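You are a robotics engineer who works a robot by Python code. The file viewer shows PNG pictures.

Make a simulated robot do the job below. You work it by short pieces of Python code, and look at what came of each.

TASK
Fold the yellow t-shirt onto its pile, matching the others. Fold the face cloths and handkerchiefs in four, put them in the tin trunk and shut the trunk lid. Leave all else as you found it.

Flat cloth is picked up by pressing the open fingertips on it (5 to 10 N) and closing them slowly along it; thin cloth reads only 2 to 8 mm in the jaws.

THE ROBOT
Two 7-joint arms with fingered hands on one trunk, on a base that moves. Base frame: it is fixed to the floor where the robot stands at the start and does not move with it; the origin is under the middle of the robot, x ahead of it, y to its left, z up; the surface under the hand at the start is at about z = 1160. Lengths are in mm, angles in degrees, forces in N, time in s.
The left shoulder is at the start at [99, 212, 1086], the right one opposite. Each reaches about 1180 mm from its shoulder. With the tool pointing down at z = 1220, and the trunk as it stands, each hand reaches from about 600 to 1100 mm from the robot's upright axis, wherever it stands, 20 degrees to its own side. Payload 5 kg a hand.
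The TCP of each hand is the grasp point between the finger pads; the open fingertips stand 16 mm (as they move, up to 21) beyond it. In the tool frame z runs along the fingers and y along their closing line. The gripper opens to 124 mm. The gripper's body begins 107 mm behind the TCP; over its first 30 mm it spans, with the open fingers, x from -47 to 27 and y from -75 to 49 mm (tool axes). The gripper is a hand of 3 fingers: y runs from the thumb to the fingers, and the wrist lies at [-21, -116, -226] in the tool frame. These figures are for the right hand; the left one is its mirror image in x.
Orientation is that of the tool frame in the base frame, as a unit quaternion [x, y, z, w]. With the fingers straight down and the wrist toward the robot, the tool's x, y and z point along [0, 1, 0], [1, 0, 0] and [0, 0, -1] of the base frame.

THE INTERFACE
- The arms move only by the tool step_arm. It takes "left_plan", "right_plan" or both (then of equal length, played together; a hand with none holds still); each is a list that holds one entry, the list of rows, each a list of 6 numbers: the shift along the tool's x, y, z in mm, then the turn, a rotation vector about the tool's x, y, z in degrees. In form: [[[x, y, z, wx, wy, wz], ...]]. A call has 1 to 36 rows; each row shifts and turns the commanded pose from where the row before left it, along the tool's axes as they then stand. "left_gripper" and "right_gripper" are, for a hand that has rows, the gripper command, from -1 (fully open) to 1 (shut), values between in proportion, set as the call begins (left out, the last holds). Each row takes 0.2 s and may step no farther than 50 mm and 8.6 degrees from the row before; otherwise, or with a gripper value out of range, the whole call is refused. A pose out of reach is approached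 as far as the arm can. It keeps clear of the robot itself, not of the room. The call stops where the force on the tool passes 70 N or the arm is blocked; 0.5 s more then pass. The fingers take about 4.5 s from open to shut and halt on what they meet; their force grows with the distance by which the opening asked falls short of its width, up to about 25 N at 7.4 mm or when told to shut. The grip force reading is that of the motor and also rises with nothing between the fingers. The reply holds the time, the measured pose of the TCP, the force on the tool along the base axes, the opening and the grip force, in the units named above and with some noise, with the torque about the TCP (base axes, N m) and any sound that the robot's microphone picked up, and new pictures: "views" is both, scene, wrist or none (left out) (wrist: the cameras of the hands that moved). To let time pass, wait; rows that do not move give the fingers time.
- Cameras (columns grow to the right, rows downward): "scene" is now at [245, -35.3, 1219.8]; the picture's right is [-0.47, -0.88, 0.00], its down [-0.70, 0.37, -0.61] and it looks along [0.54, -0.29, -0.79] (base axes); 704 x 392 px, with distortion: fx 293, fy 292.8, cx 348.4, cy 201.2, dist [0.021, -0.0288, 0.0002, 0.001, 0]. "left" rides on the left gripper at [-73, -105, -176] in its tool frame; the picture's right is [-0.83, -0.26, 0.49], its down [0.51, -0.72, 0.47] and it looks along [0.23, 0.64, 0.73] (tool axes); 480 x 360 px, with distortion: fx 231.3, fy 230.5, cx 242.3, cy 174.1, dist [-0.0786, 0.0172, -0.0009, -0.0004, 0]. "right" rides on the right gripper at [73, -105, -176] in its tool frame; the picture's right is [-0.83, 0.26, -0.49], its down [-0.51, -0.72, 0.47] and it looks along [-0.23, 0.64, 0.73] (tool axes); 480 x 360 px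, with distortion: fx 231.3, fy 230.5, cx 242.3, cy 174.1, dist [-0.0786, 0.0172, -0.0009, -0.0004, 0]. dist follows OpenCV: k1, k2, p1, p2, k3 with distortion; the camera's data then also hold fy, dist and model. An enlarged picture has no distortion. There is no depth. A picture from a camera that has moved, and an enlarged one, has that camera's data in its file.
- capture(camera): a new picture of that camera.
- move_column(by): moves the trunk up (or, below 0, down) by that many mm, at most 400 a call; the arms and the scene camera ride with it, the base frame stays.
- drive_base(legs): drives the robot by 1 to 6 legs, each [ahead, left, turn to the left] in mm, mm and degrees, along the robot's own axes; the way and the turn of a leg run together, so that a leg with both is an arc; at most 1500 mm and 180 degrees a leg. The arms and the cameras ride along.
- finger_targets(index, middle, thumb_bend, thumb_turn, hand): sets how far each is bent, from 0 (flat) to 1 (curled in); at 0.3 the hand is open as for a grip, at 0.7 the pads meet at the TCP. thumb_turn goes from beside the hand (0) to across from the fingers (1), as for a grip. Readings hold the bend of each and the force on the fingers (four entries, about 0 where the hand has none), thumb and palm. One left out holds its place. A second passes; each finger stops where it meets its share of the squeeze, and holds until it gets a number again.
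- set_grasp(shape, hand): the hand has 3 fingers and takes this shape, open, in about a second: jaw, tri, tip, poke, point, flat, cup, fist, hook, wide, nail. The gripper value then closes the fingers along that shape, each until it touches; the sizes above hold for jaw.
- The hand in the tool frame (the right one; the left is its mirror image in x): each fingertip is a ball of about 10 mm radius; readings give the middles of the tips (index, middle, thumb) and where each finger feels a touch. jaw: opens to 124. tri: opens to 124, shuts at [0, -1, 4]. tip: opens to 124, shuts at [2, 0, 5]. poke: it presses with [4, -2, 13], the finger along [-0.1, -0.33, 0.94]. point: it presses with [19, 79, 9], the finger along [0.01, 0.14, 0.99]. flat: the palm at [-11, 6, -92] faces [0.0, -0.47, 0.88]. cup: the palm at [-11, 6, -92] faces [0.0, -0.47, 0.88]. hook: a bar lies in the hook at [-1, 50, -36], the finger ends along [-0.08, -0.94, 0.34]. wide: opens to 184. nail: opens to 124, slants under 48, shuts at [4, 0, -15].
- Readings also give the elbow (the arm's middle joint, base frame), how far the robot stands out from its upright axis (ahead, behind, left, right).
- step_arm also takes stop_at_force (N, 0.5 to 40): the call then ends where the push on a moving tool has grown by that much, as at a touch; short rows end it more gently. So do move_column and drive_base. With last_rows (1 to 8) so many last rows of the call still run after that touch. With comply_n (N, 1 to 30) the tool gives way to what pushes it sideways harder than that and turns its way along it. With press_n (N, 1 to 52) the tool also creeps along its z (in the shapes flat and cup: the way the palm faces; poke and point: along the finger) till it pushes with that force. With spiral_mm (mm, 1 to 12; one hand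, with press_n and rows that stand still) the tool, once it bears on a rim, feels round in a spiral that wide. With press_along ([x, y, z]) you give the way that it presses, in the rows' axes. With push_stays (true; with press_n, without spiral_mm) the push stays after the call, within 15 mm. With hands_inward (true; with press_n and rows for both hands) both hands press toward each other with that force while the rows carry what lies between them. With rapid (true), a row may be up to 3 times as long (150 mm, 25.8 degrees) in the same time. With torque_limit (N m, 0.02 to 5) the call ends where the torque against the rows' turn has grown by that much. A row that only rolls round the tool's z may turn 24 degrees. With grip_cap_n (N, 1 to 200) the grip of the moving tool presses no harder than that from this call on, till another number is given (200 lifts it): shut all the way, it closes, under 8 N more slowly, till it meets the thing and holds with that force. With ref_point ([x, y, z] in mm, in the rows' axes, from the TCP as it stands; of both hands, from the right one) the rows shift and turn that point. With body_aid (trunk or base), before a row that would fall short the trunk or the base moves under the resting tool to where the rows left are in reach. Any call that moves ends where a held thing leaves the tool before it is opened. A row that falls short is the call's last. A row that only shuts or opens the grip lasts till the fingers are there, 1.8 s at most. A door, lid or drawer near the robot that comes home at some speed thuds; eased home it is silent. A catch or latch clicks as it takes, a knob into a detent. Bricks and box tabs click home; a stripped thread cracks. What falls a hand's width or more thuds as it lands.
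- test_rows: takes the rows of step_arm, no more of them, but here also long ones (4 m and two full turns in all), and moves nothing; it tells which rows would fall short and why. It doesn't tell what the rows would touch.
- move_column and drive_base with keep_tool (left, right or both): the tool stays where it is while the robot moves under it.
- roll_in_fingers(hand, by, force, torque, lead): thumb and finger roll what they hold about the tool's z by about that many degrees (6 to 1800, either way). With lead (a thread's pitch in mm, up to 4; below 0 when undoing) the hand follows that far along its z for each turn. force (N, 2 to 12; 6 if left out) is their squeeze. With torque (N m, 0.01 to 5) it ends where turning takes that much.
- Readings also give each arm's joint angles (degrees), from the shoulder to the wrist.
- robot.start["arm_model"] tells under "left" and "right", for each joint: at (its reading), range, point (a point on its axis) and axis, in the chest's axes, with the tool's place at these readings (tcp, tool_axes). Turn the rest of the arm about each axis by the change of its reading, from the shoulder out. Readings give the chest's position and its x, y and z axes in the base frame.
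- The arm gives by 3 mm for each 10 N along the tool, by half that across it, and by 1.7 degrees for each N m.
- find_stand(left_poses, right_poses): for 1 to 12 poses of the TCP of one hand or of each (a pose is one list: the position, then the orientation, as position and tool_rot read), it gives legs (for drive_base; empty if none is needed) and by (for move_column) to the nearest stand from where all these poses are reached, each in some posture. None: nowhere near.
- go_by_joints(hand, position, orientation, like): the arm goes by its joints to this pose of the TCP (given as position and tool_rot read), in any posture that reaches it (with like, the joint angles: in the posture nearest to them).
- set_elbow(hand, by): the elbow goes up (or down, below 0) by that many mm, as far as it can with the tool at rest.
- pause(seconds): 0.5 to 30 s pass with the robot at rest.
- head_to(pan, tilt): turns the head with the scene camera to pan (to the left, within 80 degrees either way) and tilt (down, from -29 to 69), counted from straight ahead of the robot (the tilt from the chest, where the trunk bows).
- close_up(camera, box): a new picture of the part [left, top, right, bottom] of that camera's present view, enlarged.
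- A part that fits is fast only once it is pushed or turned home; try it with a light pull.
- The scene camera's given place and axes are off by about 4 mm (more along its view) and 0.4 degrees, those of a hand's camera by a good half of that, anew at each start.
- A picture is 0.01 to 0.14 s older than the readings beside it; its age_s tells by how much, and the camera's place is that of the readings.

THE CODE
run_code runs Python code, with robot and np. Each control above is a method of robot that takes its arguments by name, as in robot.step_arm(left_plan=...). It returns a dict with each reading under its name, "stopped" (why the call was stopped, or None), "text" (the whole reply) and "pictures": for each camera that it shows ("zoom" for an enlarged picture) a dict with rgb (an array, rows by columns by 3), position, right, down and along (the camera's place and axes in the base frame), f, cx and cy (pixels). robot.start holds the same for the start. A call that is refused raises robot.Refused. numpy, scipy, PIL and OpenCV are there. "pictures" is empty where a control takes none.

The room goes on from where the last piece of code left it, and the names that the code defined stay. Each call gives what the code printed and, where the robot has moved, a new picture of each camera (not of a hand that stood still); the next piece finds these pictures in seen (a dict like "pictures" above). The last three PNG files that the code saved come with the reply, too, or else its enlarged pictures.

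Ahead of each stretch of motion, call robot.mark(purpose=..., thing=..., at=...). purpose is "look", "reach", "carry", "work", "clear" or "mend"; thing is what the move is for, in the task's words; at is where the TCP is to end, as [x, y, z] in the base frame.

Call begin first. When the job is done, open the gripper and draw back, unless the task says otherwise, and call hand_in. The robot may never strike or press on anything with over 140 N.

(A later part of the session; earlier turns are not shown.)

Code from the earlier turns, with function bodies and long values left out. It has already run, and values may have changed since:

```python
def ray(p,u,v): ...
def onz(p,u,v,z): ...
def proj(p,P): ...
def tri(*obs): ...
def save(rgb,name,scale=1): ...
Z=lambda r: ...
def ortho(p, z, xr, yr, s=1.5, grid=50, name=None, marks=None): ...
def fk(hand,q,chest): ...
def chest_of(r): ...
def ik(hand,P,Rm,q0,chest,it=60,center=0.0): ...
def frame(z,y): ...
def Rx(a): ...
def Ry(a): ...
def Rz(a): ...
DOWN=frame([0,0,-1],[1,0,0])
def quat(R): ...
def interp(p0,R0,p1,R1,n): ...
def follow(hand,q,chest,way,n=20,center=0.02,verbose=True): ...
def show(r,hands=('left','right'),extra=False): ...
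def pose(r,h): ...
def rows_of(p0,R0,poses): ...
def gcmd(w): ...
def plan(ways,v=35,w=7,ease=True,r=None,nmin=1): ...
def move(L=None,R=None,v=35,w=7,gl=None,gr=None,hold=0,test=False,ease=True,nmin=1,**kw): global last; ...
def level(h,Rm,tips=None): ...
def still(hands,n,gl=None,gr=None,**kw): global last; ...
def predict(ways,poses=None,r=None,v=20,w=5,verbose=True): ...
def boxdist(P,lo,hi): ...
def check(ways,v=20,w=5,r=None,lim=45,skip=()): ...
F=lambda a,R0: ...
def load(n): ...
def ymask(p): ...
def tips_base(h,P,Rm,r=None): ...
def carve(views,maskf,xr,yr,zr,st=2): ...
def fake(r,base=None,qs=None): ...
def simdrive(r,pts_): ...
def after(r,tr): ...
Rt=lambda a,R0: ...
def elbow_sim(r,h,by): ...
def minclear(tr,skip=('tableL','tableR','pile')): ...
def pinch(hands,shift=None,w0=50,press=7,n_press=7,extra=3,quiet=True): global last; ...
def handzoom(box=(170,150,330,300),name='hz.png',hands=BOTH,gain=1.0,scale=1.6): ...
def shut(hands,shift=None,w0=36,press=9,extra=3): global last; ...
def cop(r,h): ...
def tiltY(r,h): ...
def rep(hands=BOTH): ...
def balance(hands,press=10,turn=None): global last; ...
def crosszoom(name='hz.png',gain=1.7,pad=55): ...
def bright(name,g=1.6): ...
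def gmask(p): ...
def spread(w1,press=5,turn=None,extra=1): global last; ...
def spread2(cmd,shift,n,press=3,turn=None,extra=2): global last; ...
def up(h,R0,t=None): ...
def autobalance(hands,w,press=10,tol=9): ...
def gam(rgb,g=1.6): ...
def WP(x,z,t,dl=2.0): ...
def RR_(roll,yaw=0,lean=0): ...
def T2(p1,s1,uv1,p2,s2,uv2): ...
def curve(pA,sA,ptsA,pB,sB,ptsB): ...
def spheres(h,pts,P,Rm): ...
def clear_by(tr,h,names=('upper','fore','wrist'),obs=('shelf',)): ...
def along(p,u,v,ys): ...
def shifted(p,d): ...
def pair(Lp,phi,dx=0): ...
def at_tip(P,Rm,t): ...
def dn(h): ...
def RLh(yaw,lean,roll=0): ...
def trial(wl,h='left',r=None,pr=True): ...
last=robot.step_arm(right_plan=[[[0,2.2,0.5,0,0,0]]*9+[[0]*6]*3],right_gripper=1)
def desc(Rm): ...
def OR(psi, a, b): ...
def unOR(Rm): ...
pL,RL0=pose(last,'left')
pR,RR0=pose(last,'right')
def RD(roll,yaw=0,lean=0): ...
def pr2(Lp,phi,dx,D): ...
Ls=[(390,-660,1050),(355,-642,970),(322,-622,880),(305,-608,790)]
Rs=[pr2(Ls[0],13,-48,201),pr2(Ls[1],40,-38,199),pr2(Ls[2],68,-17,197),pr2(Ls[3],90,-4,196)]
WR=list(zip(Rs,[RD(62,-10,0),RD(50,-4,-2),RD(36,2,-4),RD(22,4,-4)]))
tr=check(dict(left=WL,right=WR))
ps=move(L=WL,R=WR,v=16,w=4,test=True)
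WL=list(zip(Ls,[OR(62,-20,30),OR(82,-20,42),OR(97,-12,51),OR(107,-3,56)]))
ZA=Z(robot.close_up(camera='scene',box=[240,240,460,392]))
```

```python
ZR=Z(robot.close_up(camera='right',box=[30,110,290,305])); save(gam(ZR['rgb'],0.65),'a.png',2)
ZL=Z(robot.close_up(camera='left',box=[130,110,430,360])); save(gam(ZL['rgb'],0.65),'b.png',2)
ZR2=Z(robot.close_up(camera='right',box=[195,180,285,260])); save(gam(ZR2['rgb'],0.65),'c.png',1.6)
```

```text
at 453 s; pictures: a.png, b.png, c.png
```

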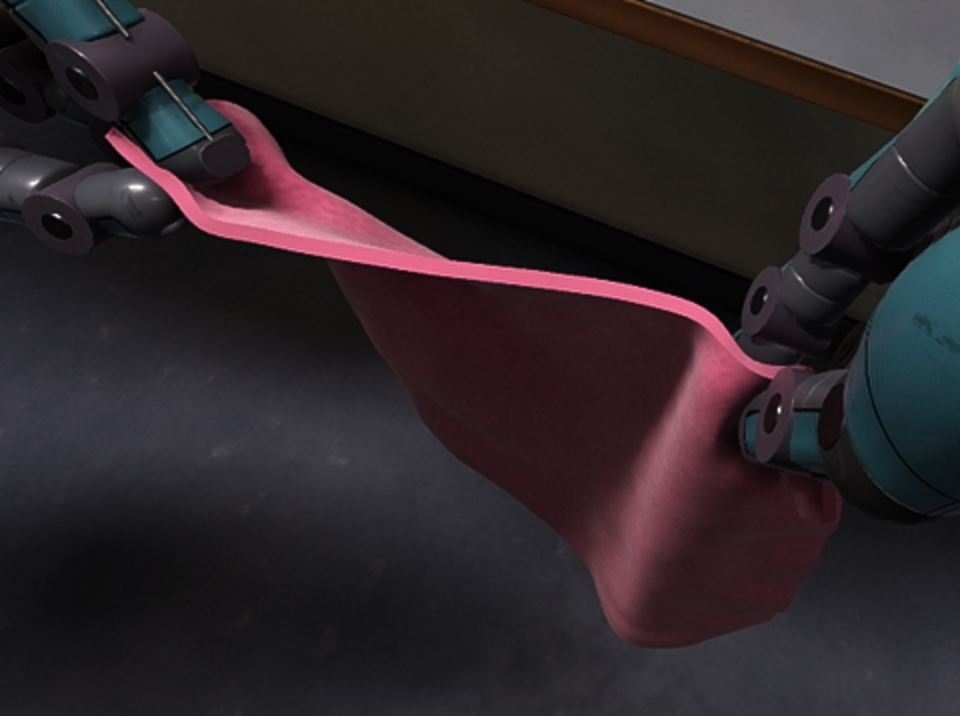

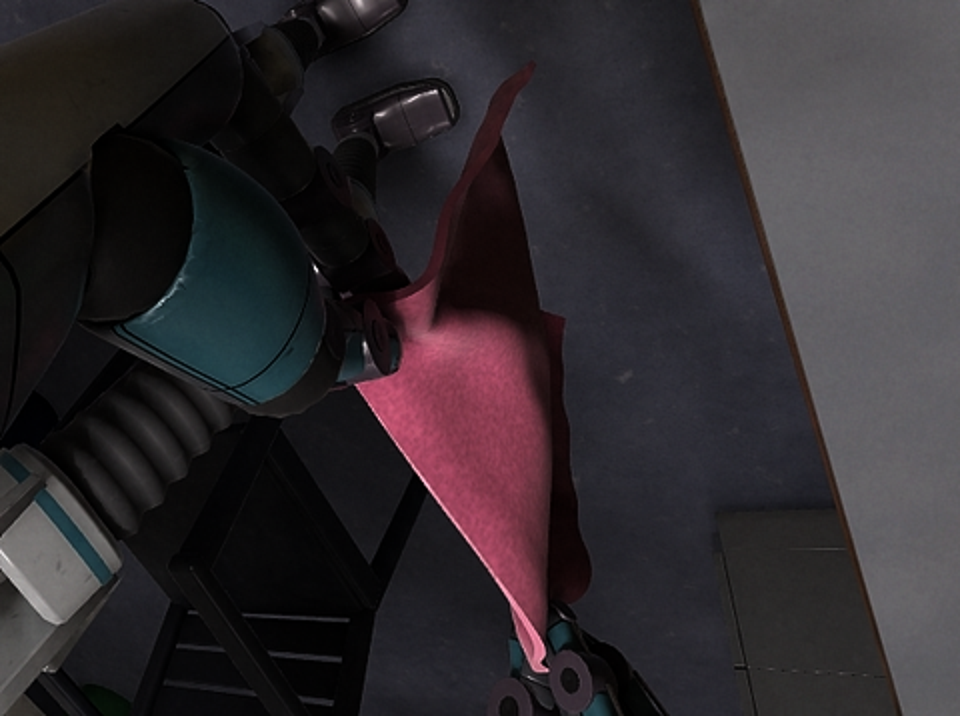

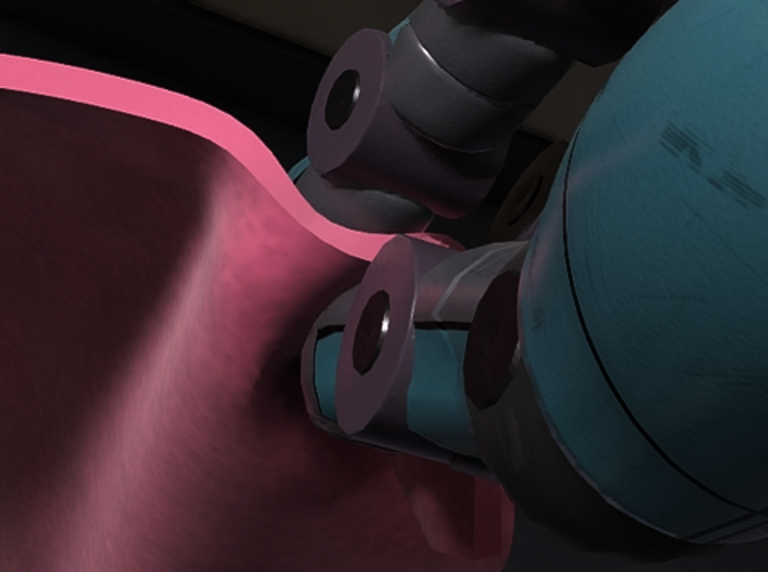

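```python
print(ZL['position'].round() if hasattr(ZL['position'],'round') else ZL['position'],ZR['position'])
for nm,uv in (('B',(533,64)),('b2',(500,140)),('b3',(540,310)),('C?',(563,320)),('c2',(575,480)),('c3',(590,575)),('c4',(570,600))):
    print(nm,[onz(ZL,uv[0]/2,uv[1]/2,z).round().tolist() for z in (620,580,550)])
for uv in ((330,262),(420,415),(470,465),(590,560),(630,640),(700,643),(780,612),(832,525),(835,490),(790,480)):
    print(uv,[onz(ZR,uv[0]/2,uv[1]/2,z).round().tolist() for z in (750,620,580,550)])
ZL2=Z(robot.close_up(camera='left',box=[260,190,380,360])); save(gam(ZL2['rgb'],0.5),'b.png',2.2)
ZR2=Z(robot.close_up(camera='right',box=[170,210,290,300])); save(gam(ZR2['rgb'],0.5),'c.png',1.8)
```

```text
[ 411. -509.  950.] [ 210.4 -809.9  987.5]
B [[361.0, -591.0, 620.0], [354.0, -601.0, 580.0], [350.0, -609.0, 550.0]]
b2 [[329.0, -627.0, 620.0], [319.0, -641.0, 580.0], [311.0, -652.0, 550.0]]
b3 [[310.0, -746.0, 620.0], [298.0, -775.0, 580.0], [289.0, -796.0, 550.0]]
C? [[322.0, -757.0, 620.0], [311.0, -787.0, 580.0], [303.0, -809.0, 550.0]]
c2 [[284.0, -899.0, 620.0], [268.0, -946.0, 580.0], [257.0, -982.0, 550.0]]
c3 [[261.0, -1006.0, 620.0], [243.0, -1066.0, 580.0], [230.0, -1111.0, 550.0]]
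c4 [[235.0, -1038.0, 620.0], [213.0, -1102.0, 580.0], [197.0, -1150.0, 550.0]]
(330, 262) [[304.0, -643.0, 750.0], [355.0, -551.0, 620.0], [371.0, -523.0, 580.0], [383.0, -502.0, 550.0]]
(420, 415) [[270.0, -700.0, 750.0], [303.0, -640.0, 620.0], [313.0, -622.0, 580.0], [320.0, -608.0, 550.0]]
(470, 465) [[262.0, -722.0, 750.0], [291.0, -674.0, 620.0], [300.0, -659.0, 580.0], [306.0, -648.0, 550.0]]
(590, 560) [[252.0, -767.0, 750.0], [274.0, -743.0, 620.0], [281.0, -736.0, 580.0], [286.0, -731.0, 550.0]]
(630, 640) [[238.0, -786.0, 750.0], [252.0, -773.0, 620.0], [257.0, -769.0, 580.0], [261.0, -766.0, 550.0]]
(700, 643) [[244.0, -804.0, 750.0], [262.0, -801.0, 620.0], [267.0, -800.0, 580.0], [272.0, -799.0, 550.0]]
(780, 612) [[259.0, -821.0, 750.0], [285.0, -828.0, 620.0], [293.0, -830.0, 580.0], [299.0, -831.0, 550.0]]
(832, 525) [[286.0, -828.0, 750.0], [328.0, -837.0, 620.0], [341.0, -840.0, 580.0], [350.0, -843.0, 550.0]]
(835, 490) [[297.0, -825.0, 750.0], [344.0, -834.0, 620.0], [358.0, -836.0, 580.0], [369.0, -838.0, 550.0]]
(790, 480) [[294.0, -811.0, 750.0], [340.0, -812.0, 620.0], [354.0, -813.0, 580.0], [365.0, -813.0, 550.0]]
at 453 s; pictures: b.png, c.png
```

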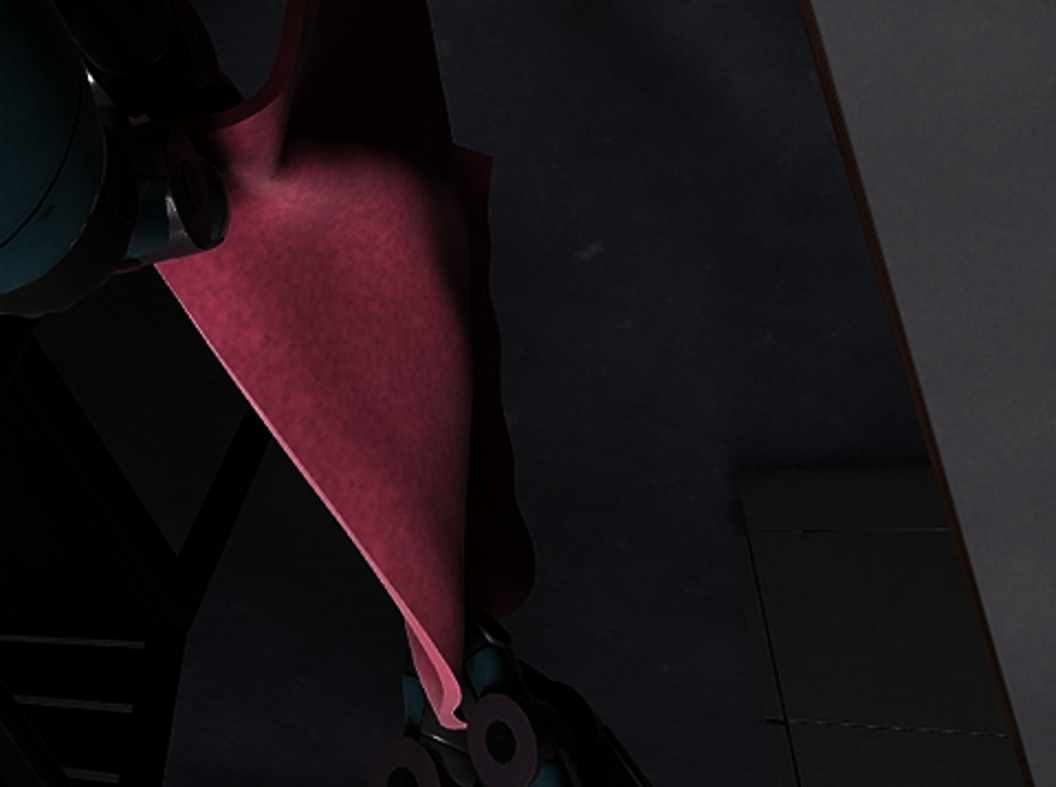

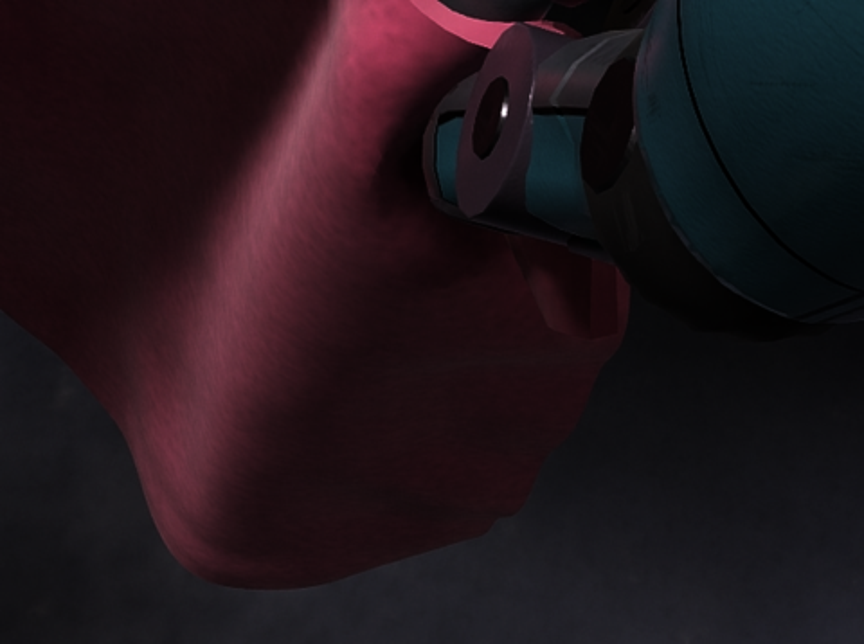

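```python
WL=[((325,-609,835),OR(104,-4,53)),((358,-611,862),OR(98,-5,46))]
WR=[((327,-805,830),RD(8,-2,-11)),((362,-808,855),RD(-8,-8,-15))]
tr=check(dict(left=WL,right=WR)); r1=after(last,tr)
for psi,a_,b_ in ((90,30,30),(80,30,25),(75,35,20),(90,35,35),(65,35,20)):
    print(psi,a_,b_)
    WL2=[((430,-613,858),OR((psi+98)/2-4,0,b_+8)),((520,-614,850),OR(psi,a_*0.6,b_+2)),((610,-614,845),OR(psi,a_,b_))]
    WR2=[((440,-810,848),RD(-8,-5,-10)),((540,-811,840),RD(-6,-2,0)),((640,-811,835),RD(-4,0,10))]
    tr2=check(dict(left=WL2,right=WR2),r=r1)
```

```text
left 8 rows; end q [ 46.  48. -69. 133.  59. -89. 171.] elb [ 235. -109. 1080.] err 0.0 minmargin J7 1 | near: {}
right 8 rows; end q [  42.   52.  -71.  140.   21. -101.   81.] elb [  211. -1222.  1086.] err 0.0 minmargin J4 1 | near: {'tableR': (43, 'fingers', 7)}
  arm-arm (102, 'flange', 'cam', 7)
90 30 30
left 15 rows; end q [ 56.  34. -76. 114.  23. -95. 171.] elb [ 327. -201. 1068.] err 0.0 minmargin J7 1 | near: {'shelf': (36, 'wrist', 14), 'tableR': (16, 'fingers', 14), 'pile': (12, 'knuckle', 5)}
right 15 rows; end q [ 50.  48. -69. 115.   5. -71.  72.] elb [  263. -1195.  1092.] err 0.0 minmargin J4 4 | near: {'tableR': (22, 'thumbtip', 14)}
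  arm-arm (52, 'flange', 'cam', 11)
80 30 25
left 15 rows; end q [ 64.  34. -88. 114.  19. -96. 171.] elb [ 361. -206. 1102.] err 0.0 minmargin J7 1 | near: {'tableR': (20, 'fingers', 13), 'pile': (13, 'knuckle', 5)}
right 15 rows; end q [ 50.  48. -69. 115.   5. -71.  72.] elb [  263. -1195.  1092.] err 0.0 minmargin J4 4 | near: {'tableR': (22, 'thumbtip', 14)}
  arm-arm (39, 'flange', 'cam', 11)
75 35 20
left 16 rows; end q [  64.   31.  -93.  114.   10. -102.  171.] elb [ 369. -223. 1098.] err 0.0 minmargin J7 1 | near: {'tableR': (24, 'fingers', 15), 'pile': (13, 'knuckle', 5)}
right 16 rows; end q [ 50.  48. -69. 115.   5. -71.  72.] elb [  263. -1195.  1092.] err 0.0 minmargin J4 4 | near: {'tableR': (22, 'thumbtip', 15)}
  arm-arm (28, 'flange', 'cam', 10)
90 35 35
left 15 rows; end q [ 51.  35. -73. 116.  18. -91. 171.] elb [ 300. -192. 1051.] err 0.0 minmargin J7 1 | near: {'tableR': (15, 'fingers', 14), 'pile': (5, 'hand', 5)}
right 15 rows; end q [ 50.  48. -69. 115.   5. -71.  72.] elb [  263. -1195.  1092.] err 0.0 minmargin J4 4 | near: {'tableR': (22, 'thumbtip', 14)}
  arm-arm (62, 'flange', 'cam', 13)
65 35 20
left 17 rows; end q [  71.   31. -103.  115.    8.  -99.  170.] elb [ 395. -222. 1136.] err 0.0 minmargin J7 1 | near: {'tableR': (26, 'fingers', 16), 'pile': (14, 'knuckle', 6)}
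right 17 rows; end q [ 50.  48. -69. 115.   5. -71.  72.] elb [  263. -1195.  1092.] err 0.0 minmargin J4 4 | near: {'tableR': (22, 'thumbtip', 16)}
  arm-arm (17, 'cam', 'cam', 15)
at 453 s; pictures: none, as the robot has not moved
```

```python
for rl,yw,ln,P in ((0,0,-10,(372,-808,845)),(3,-5,-10,(372,-808,845)),(0,5,-10,(368,-808,845)),(5,0,-8,(368,-808,845)),(-4,5,-10,(372,-808,840))):
    print(rl,yw,ln,end=' ')
    trial([((330,-805,825),RD((22+rl)/2,(4+yw)/2,-8)),(P,RD(rl,yw,ln))],'right')
```

```text
0 0 -10 6 [ 39.  58. -72. 141.  16. -84.  79.] elb [  179. -1255.  1115.] wrist [ 297. -829. 1087.] margin J4 2 q2max 70 err 0.0 armclear 181
3 -5 -10 6 [ 37.  59. -70. 141.  15. -84.  85.] elb [  170. -1259.  1116.] wrist [ 294. -834. 1086.] margin J4 2 q2max 70 err 0.0 armclear 184
0 5 -10 6 [ 40.  60. -73. 141.  16. -81.  75.] elb [  178. -1261.  1125.] wrist [ 295. -836. 1087.] margin J4 2 q2max 70 err 0.0 armclear 183
5 0 -8 6 [ 37.  62. -72. 142.  13. -77.  83.] elb [  160. -1271.  1131.] wrist [ 284. -849. 1082.] margin J4 2 q2max 70 err 0.0 armclear 195
-4 5 -10 7 [ 40.  57. -74. 140.  15. -86.  73.] elb [  188. -1248.  1110.] wrist [ 298. -820. 1083.] margin J4 2 q2max 70 err 0.0 armclear 181
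at 453 s; pictures: none, as the robot has not moved
```

```python
WL=[((328,-609,832),OR(104,-4,53)),((362,-611,858),OR(98,-5,46))]
WR=[((332,-805,824),RD(10,2,-8)),((373,-809,845),RD(-2,0,-10))]
check(dict(left=WL,right=WR))
robot.mark(purpose='carry',thing='pink face cloth',at=[362,-611,858])
move(L=WL,R=WR,v=17,w=4,hold=3); show(last)
ZR=Z(robot.close_up(camera='right',box=[30,110,330,335])); save(gam(ZR['rgb'],0.6),'a.png',1.7)
ZL=Z(robot.close_up(camera='left',box=[130,110,430,360])); save(gam(ZL['rgb'],0.6),'b.png',1.7)
ZA=Z(robot.close_up(camera='scene',box=[260,270,460,392])); save(gam(ZA['rgb'],0.6),'c.png',1.3)
```

```text
left 6 rows; end q [ 47.  48. -71. 133.  59. -88. 171.] elb [ 240. -109. 1085.] err 0.0 minmargin J7 1 | near: {}
right 6 rows; end q [ 40.  57. -72. 141.  15. -87.  78.] elb [  184. -1250.  1110.] err 0.0 minmargin J4 2 | near: {'tableR': (30, 'fingers', 5)}
  arm-arm (133, 'flange', 'cam', 5)
t 455.2 stopped: None
  left pos [362.7, -611.9, 858.2] F [-0.5, -0.6, -0.4] w 0.0 gf 11.4 ff [0.0, 0.0, 0.1, 0.0, 0.0, 0.1]
     q [51.2, 48.7, -75.4, 132.4, 59.9, -85.7, 172.5] elb [254.0, -105.0, 1102.0] tips [[-10.2, 3.4, 5.2], [16.3, 1.2, 5.2], [1.6, -12.7, 4.0]]
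  right pos [373.3, -809.0, 844.5] F [0.0, 0.5, -0.1] w 0.0 gf 25.3 ff [0.1, 0.0, 0.1, 0.0, 0.0, 0.1]
     q [39.0, 57.1, -71.7, 140.4, 15.3, -86.7, 77.8] elb [182.2, -1248.9, 1108.8] tips [[13.5, 7.4, 6.1], [-15.9, 2.5, 5.5], [1.0, -5.2, 3.5]]
   left_mean force : [-0.36, -0.53, -0.43]
   right_mean force : [0.11, 0.41, -0.18]
   left joints allow a turn about the tool's z of : [360.0, -20.0]
   right joints allow a turn about the tool's z of : [30.0, -270.0]
   stops so far : 2
at 457 s; pictures: scene, right, left, a.png, b.png, c.png
```

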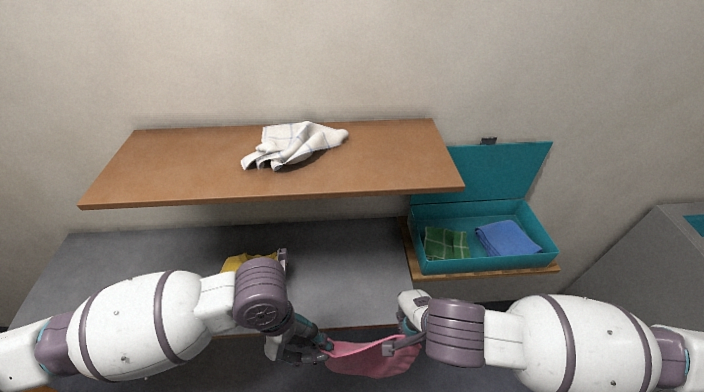

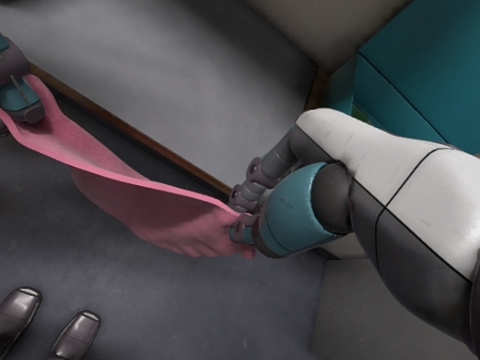

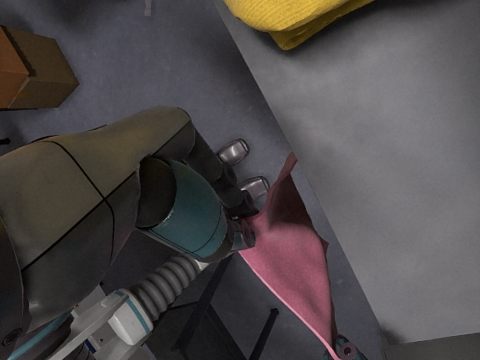

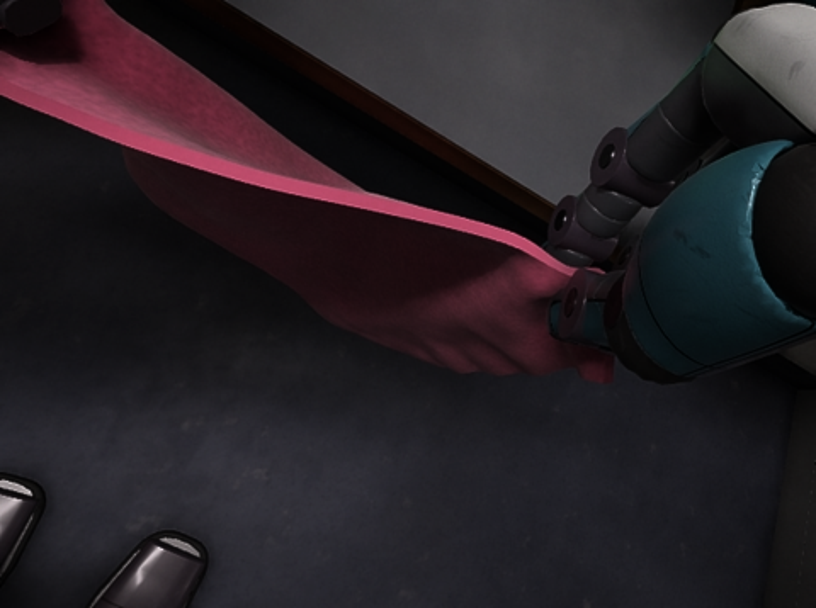

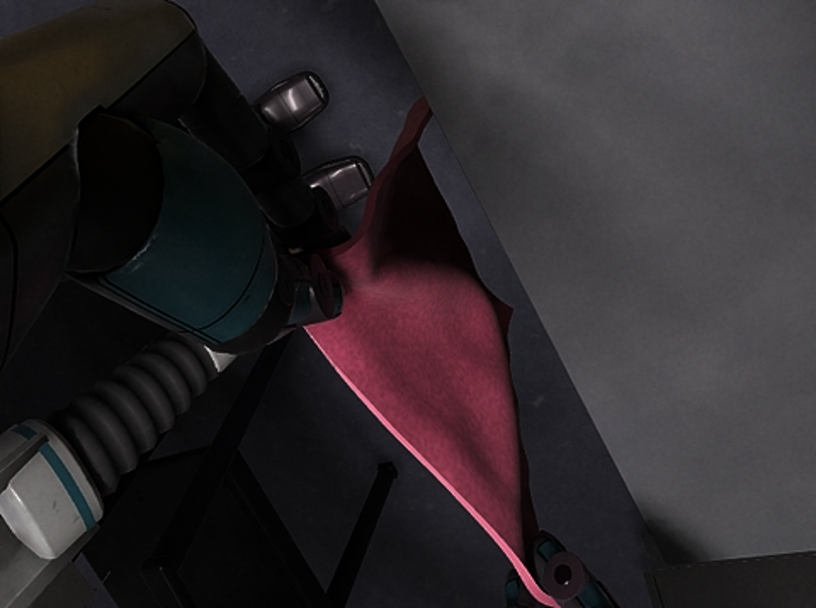

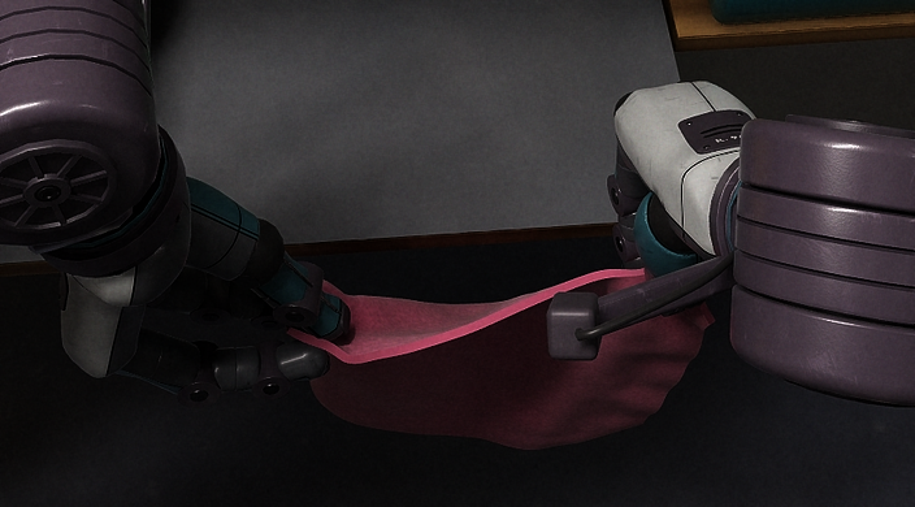

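```python
WL2=[((430,-613,856),OR(90,0,38)),((515,-615,848),OR(88,17,33)),((590,-616,843),OR(88,29,32))]
WR2=[((445,-810,840),RD(-1,0,-6)),((535,-810,835),RD(0,0,2)),((620,-810,832),RD(0,0,10))]
tr=check(dict(left=WL2,right=WR2))
ps=move(L=WL2,R=WR2,v=16,w=4,test=True); print([round(np.linalg.norm(x[0]-y[0])) for x,y in zip(ps['left'],ps['right'])])
if minclear(tr)>15:
    robot.mark(purpose='work',thing='pink face cloth',at=[620,-810,832])
    move(L=WL2,R=WR2,v=16,w=4,hold=3); show(last)
    ZA=Z(robot.close_up(camera='scene',box=[260,210,460,370])); save(gam(ZA['rgb'],0.6),'c.png',1.3)
```

```text
left 14 rows; end q [ 56.  36. -77. 116.  23. -93. 171.] elb [ 319. -190. 1071.] err 0.0 minmargin J7 1 | near: {'tableR': (14, 'fingers', 13), 'pile': (12, 'hand', 5)}
right 14 rows; end q [ 46.  50. -67. 117.   5. -67.  74.] elb [  241. -1208.  1091.] err 0.0 minmargin J4 4 | near: {'tableR': (19, 'thumbtip', 13)}
  arm-arm (67, 'flange', 'cam', 13)
17 rows; every row is in reach
left fingertips at the last pose, as now bent (base frame): [[601.0, -615.0, 842.0], [578.0, -618.0, 831.0], [587.0, -629.0, 845.0]]
right fingertips at the last pose, as now bent (base frame): [[629.0, -797.0, 827.0], [623.0, -826.0, 827.0], [616.0, -809.0, 828.0]]
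[198, 198, 198, 198, 198, 198, 198, 197, 197, 197, 196, 196, 196, 196, 196, 197, 197]
t 461.1 stopped: None
  left pos [589.0, -615.7, 842.4] F [-0.7, 0.1, 0.1] w 0.0 gf 11.0 ff [0.0, 0.0, 0.0, 0.0, 0.0, 0.0]
     q [42.7, 31.8, -62.1, 116.6, 15.7, -97.4, 159.5] elb [262.9, -217.1, 1005.1] tips [[-7.8, 2.8, 5.2], [14.7, 1.1, 4.7], [1.6, -13.8, 4.2]]
  right pos [619.5, -810.2, 831.8] F [-0.2, 0.4, -0.4] w 0.0 gf 24.7 ff [0.1, 0.0, 0.1, 0.1, 0.1, 0.0]
     q [46.7, 49.7, -68.0, 117.4, 5.3, -67.3, 74.0] elb [243.0, -1209.3, 1093.1] tips [[13.5, 7.4, 6.1], [-15.9, 2.5, 5.5], [1.0, -5.2, 3.5]]
   left_mean force : [-0.51, -0.04, 0.22]
   right_mean force : [-0.09, 0.51, -0.28]
   left joints allow a turn about the tool's z of : [140.0, -50.0]
   right joints allow a turn about the tool's z of : [70.0, -70.0]
   stops so far : 2
at 461 s; pictures: scene, right, left, c.png
```

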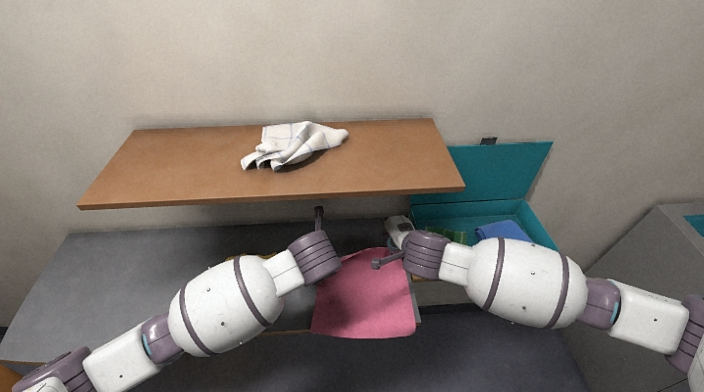

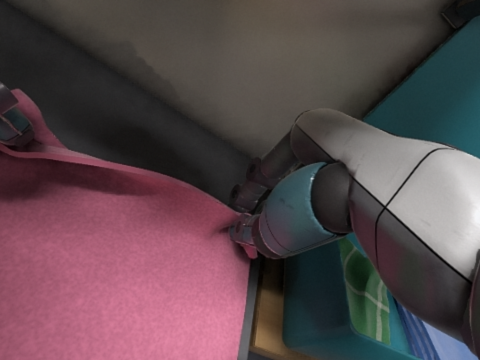

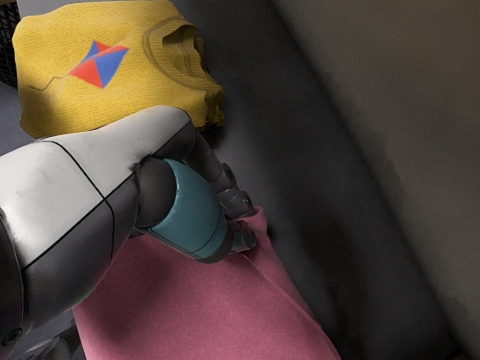

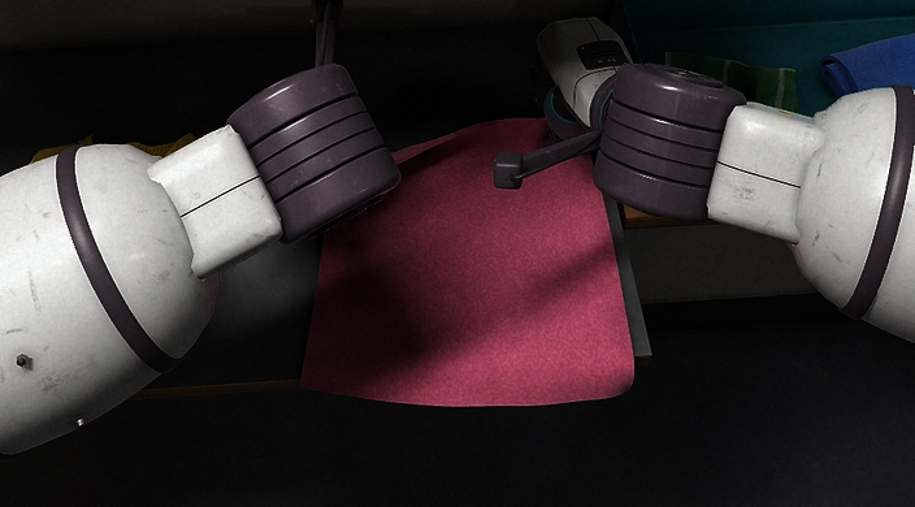

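```python
k=1.3
for uv in ((302,386),(350,393),(420,404),(480,407),(560,404),(620,394),(633,375),(622,290),(606,205),(315,300),(325,240)):
    print(uv,onz(ZA,uv[0]/k,uv[1]/k,806).round(), onz(ZA,uv[0]/k,uv[1]/k,785).round())
print('table edge',onz(ZA,290/k,381/k,800).round(),onz(ZA,648/k,356/k,800).round())
ZL=Z(robot.close_up(camera='left',box=[190,170,340,300])); save(gam(ZL['rgb'],0.55),'b.png',1.7)
ZR=Z(robot.close_up(camera='right',box=[0,70,280,280])); save(gam(ZR['rgb'],0.6),'a.png',1.7)
```

```text
(302, 386) [ 420. -586.  806.] [ 428. -584.  785.]
(350, 393) [ 413. -622.  806.] [ 420. -621.  785.]
(420, 404) [ 401. -674.  806.] [ 409. -675.  785.]
(480, 407) [ 397. -719.  806.] [ 404. -720.  785.]
(560, 404) [ 395. -778.  806.] [ 402. -782.  785.]
(620, 394) [ 400. -824.  806.] [ 407. -829.  785.]
(633, 375) [ 413. -837.  806.] [ 421. -842.  785.]
(622, 290) [ 480. -843.  806.] [ 490. -848.  785.]
(606, 205) [ 557. -845.  806.] [ 569. -850.  785.]
(315, 300) [ 487. -595.  806.] [ 496. -593.  785.]
(325, 240) [ 539. -602.  806.] [ 550. -601.  785.]
table edge [ 426. -577.  800.] [ 429. -853.  800.]
at 461 s; pictures: b.png, a.png
```

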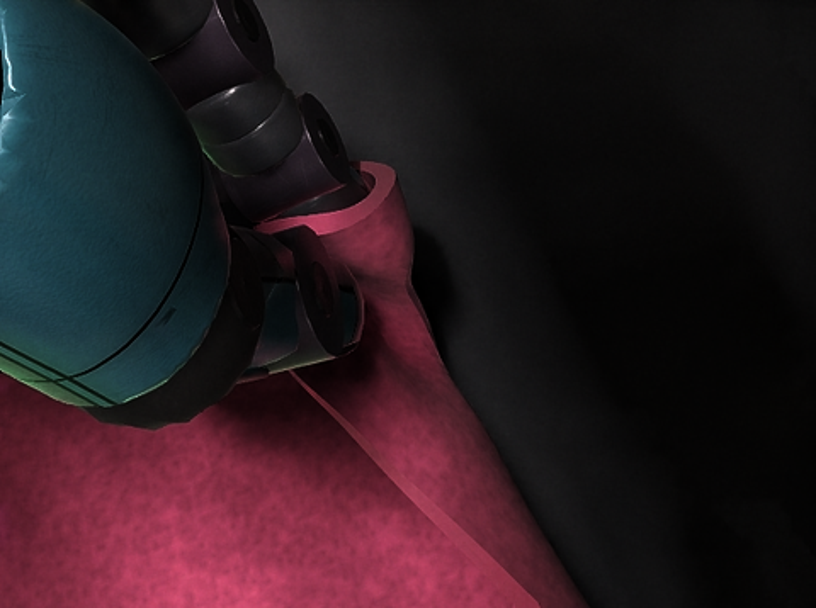

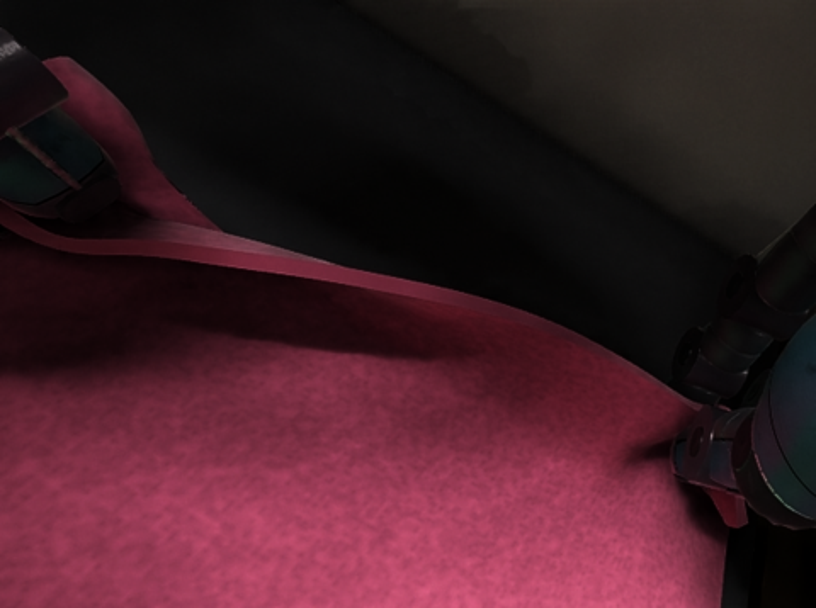

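```python
WL3=[((611,-618,843),OR(88,30,32))]; WR3=[((672,-808,832),RD(0,0,6))]
tr=check(dict(left=WL3,right=WR3)); print(np.linalg.norm(np.array(WL3[0][0])-WR3[0][0]))
move(L=WL3,R=WR3,v=13,w=4,hold=2); show(last)
ZA=Z(robot.close_up(camera='scene',box=[260,210,460,370])); save(gam(ZA['rgb'],0.6),'c.png',1.3)
```

```text
left 4 rows; end q [ 44.  31. -62. 114.  15. -96. 159.] elb [ 272. -223. 1007.] err 0.0 minmargin J7 13 | near: {'shelf': (40, 'wrist', 3), 'tableR': (13, 'fingers', 0), 'pile': (13, 'hand', 0)}
right 4 rows; end q [ 52.  46. -67. 110.  14. -66.  69.] elb [  278. -1188.  1096.] err 0.0 minmargin J4 28 | near: {'shelf': (35, 'fore', 3), 'wall': (26, 'knuckle', 3), 'tableR': (19, 'thumbtip', 0)}
  arm-arm (67, 'flange', 'cam', 0)
199.85494739935763
t 463.2 stopped: None
  left pos [611.1, -618.1, 843.4] F [-0.5, -0.1, 0.2] w 0.0 gf 11.0 ff [0.1, 0.0, 0.0, 0.0, 0.0, 0.0]
     q [43.6, 30.8, -61.5, 114.1, 15.3, -96.0, 158.4] elb [269.9, -223.8, 1006.0] tips [[-7.8, 2.8, 5.2], [14.7, 1.1, 4.7], [1.6, -13.8, 4.2]]
  right pos [671.8, -808.0, 832.2] F [-0.2, 0.4, -0.6] w 0.0 gf 25.0 ff [0.0, 0.0, 0.0, 0.0, 0.0, 0.0]
     q [51.7, 46.3, -67.6, 109.7, 14.1, -65.9, 68.8] elb [278.0, -1188.0, 1096.9] tips [[13.5, 7.4, 6.1], [-15.9, 2.5, 5.5], [1.0, -5.2, 3.5]]
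   left_mean force : [-0.41, -0.11, 0.12]
   right_mean force : [-0.15, 0.45, -0.36]
   left joints allow a turn about the tool's z of : [140.0, -50.0]
   right joints allow a turn about the tool's z of : [70.0, -230.0]
   stops so far : 2
at 463 s; pictures: scene, right, left, c.png
```

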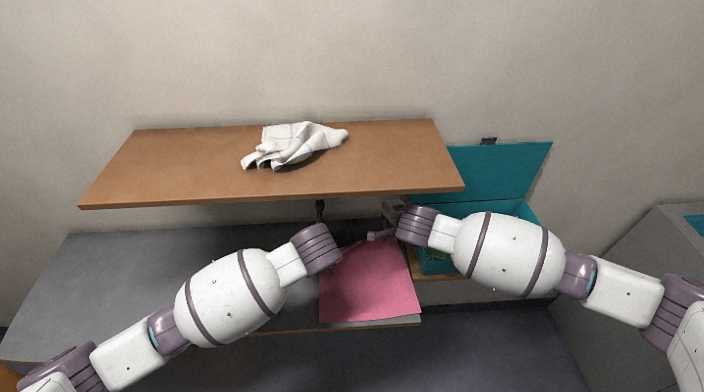

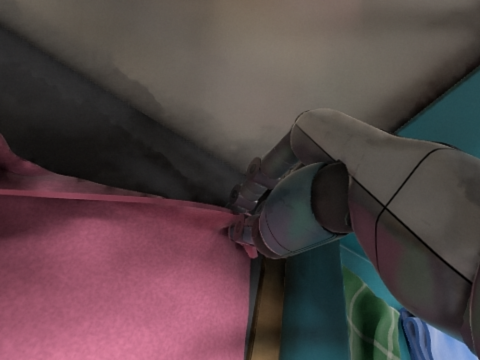

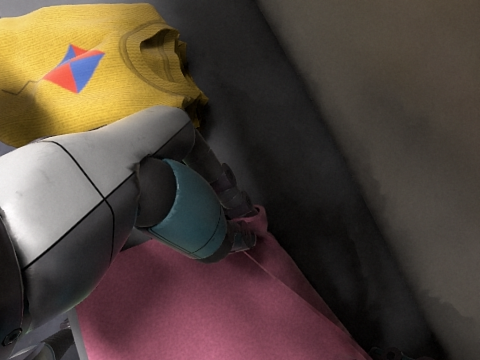

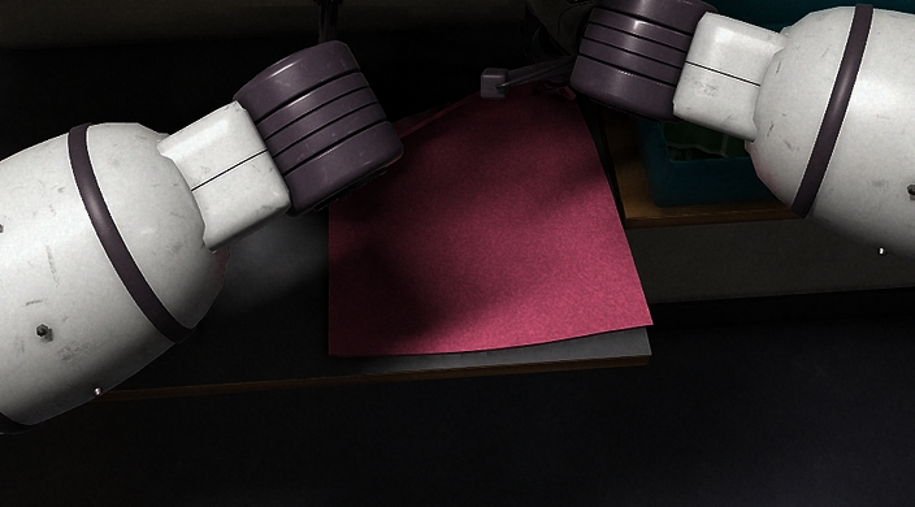

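```python
for uv in ((329,354),(420,354),(480,351),(560,341),(653,324),(625,235),(597,150),(329,280),(329,215)):
    print(uv,onz(ZA,uv[0]/k,uv[1]/k,806).round())
WL4=[((590,-620,868),OR(88,27,33)),((545,-624,888),OR(90,20,34)),((500,-628,872),OR(93,14,36)),((472,-631,840),OR(96,10,38))]
WR4=[((640,-812,875),RD(0,0,10)),((575,-818,897),RD(0,0,17)),((510,-824,878),RD(0,0,24)),((470,-828,836),RD(0,0,28))]
tr=check(dict(left=WL4,right=WR4))
ps=move(L=WL4,R=WR4,v=16,w=4,test=True); print([round(np.linalg.norm(x[0]-y[0])) for x,y in zip(ps['left'],ps['right'])])
```

```text
(329, 354) [ 442. -607.  806.]
(420, 354) [ 438. -677.  806.]
(480, 351) [ 438. -723.  806.]
(560, 341) [ 442. -786.  806.]
(653, 324) [ 451. -861.  806.]
(625, 235) [ 528. -856.  806.]
(597, 150) [ 613. -848.  806.]
(329, 280) [ 503. -606.  806.]
(329, 215) [ 562. -606.  806.]
left 14 rows; end q [  35.   32.  -54.  123.   36. -104.  161.] elb [ 217. -210.  984.] err 0.0 minmargin J6 9 | near: {'shelf': (8, 'cam', 6), 'tableR': (8, 'fingers', 13), 'pile': (16, 'hand', 0)}
right 14 rows; end q [ 28.  59. -74. 132. -36. -71.  94.] elb [  129. -1256.  1095.] err 0.0 minmargin J4 10 | near: {'shelf': (16, 'wrist', 2), 'wall': (30, 'knuckle', 0), 'tableR': (14, 'thumbtip', 13)}
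  arm-arm (69, 'flange', 'cam', 1)
17 rows; every row is in reach
left fingertips at the last pose, as now bent (base frame): [[481.0, -631.0, 835.0], [458.0, -635.0, 834.0], [472.0, -645.0, 845.0]]
right fingertips at the last pose, as now bent (base frame): [[481.0, -815.0, 834.0], [475.0, -844.0, 832.0], [468.0, -827.0, 831.0]]
[199, 199, 199, 199, 198, 198, 197, 197, 196, 196, 196, 196, 196, 197, 197, 197, 197]
at 463 s; pictures: scene
```

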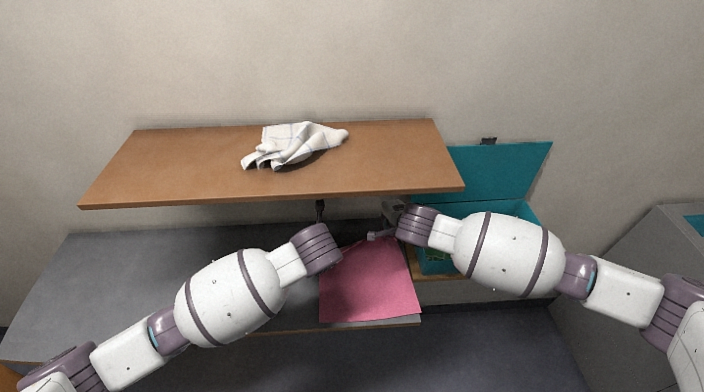

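```python
WL4=[((590,-620,864),OR(88,31,33)),((545,-624,882),OR(90,27,34)),((500,-628,870),OR(93,18,36)),((474,-631,842),OR(96,11,38))]
WR4=[((640,-812,872),RD(0,0,14)),((577,-818,895),RD(0,0,21)),((514,-824,878),RD(0,0,25)),((473,-828,837),RD(0,0,28))]
tr=check(dict(left=WL4,right=WR4)); print(minclear(tr))
if minclear(tr)>17:
    robot.mark(purpose='work',thing='pink face cloth',at=[473,-828,837])
    move(L=WL4,R=WR4,v=16,w=4,hold=3); show(last)
    ZA=Z(robot.close_up(camera='scene',box=[290,240,450,360])); save(gam(ZA['rgb'],0.6),'c.png',1.5)
    ZL=Z(robot.close_up(camera='left',box=[130,130,400,360])); save(gam(ZL['rgb'],0.6),'b.png',1.9)
    ZR=Z(robot.close_up(camera='right',box=[0,70,320,310])); save(gam(ZR['rgb'],0.6),'a.png',1.9)
```

```text
left 14 rows; end q [  35.   33.  -54.  124.   36. -104.  161.] elb [ 218. -209.  984.] err 0.0 minmargin J6 10 | near: {'shelf': (14, 'cam', 6), 'tableR': (10, 'fingers', 13), 'pile': (16, 'hand', 0)}
right 14 rows; end q [ 28.  58. -73. 132. -36. -71.  93.] elb [  129. -1256.  1094.] err 0.0 minmargin J4 10 | near: {'shelf': (31, 'wrist', 1), 'wall': (31, 'knuckle', 0), 'tableR': (15, 'thumbtip', 13)}
  arm-arm (66, 'flange', 'cam', 2)
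14.084851273969207
at 463 s; pictures: none, as the robot has not moved
```

```python
WL4=[((590,-620,860),OR(88,32,34)),((545,-624,875),OR(90,30,36)),((502,-628,864),OR(93,22,38)),((474,-631,843),OR(96,13,39))]
tr=check(dict(left=WL4,right=WR4)); print(minclear(tr))
if minclear(tr)>18:
    robot.mark(purpose='work',thing='pink face cloth',at=[473,-828,837])
    move(L=WL4,R=WR4,v=16,w=4,hold=3); show(last)
    ZA=Z(robot.close_up(camera='scene',box=[290,240,450,360])); save(gam(ZA['rgb'],0.6),'c.png',1.5)
    ZL=Z(robot.close_up(camera='left',box=[130,130,400,360])); save(gam(ZL['rgb'],0.6),'b.png',1.9)
    ZR=Z(robot.close_up(camera='right',box=[0,70,320,310])); save(gam(ZR['rgb'],0.6),'a.png',1.9)
```

```text
left 14 rows; end q [  35.   33.  -54.  125.   35. -102.  162.] elb [ 214. -203.  986.] err 0.0 minmargin J7 10 | near: {'shelf': (23, 'cam', 6), 'tableR': (11, 'fingers', 13), 'pile': (16, 'hand', 0)}
right 14 rows; end q [ 28.  58. -73. 132. -36. -71.  93.] elb [  129. -1256.  1094.] err 0.0 minmargin J4 10 | near: {'shelf': (31, 'wrist', 1), 'wall': (31, 'knuckle', 0), 'tableR': (15, 'thumbtip', 13)}
  arm-arm (68, 'flange', 'cam', 1)
22.523266102065875
t 467.4 stopped: None
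  left pos [473.7, -630.7, 843.2] F [-0.4, -0.2, -0.2] w 0.0 gf 10.6 ff [0.0, 0.1, 0.0, 0.1, 0.0, 0.0]
     q [32.5, 31.8, -51.5, 124.6, 32.7, -103.8, 159.4] elb [201.0, -214.1, 974.8] tips [[-8.1, 1.4, 4.7], [14.6, 2.0, 5.3], [1.6, -13.8, 4.2]]
  right pos [473.6, -827.4, 837.1] F [-0.4, 0.2, -0.5] w 0.0 gf 25.0 ff [0.0, 0.0, 0.0, 0.1, 0.1, 0.0]
     q [28.2, 58.2, -73.2, 131.8, -35.8, -71.3, 93.0] elb [130.0, -1255.1, 1092.9] tips [[13.5, 7.4, 6.1], [-15.9, 2.5, 5.5], [1.0, -5.2, 3.5]]
   left_mean force : [-0.6, -0.05, -0.11]
   right_mean force : [-0.2, 0.32, -0.55]
   left joints allow a turn about the tool's z of : [360.0, -20.0]
   right joints allow a turn about the tool's z of : [110.0, -310.0]
   stops so far : 2
at 467 s; pictures: scene, right, left, c.png, b.png, a.png
```

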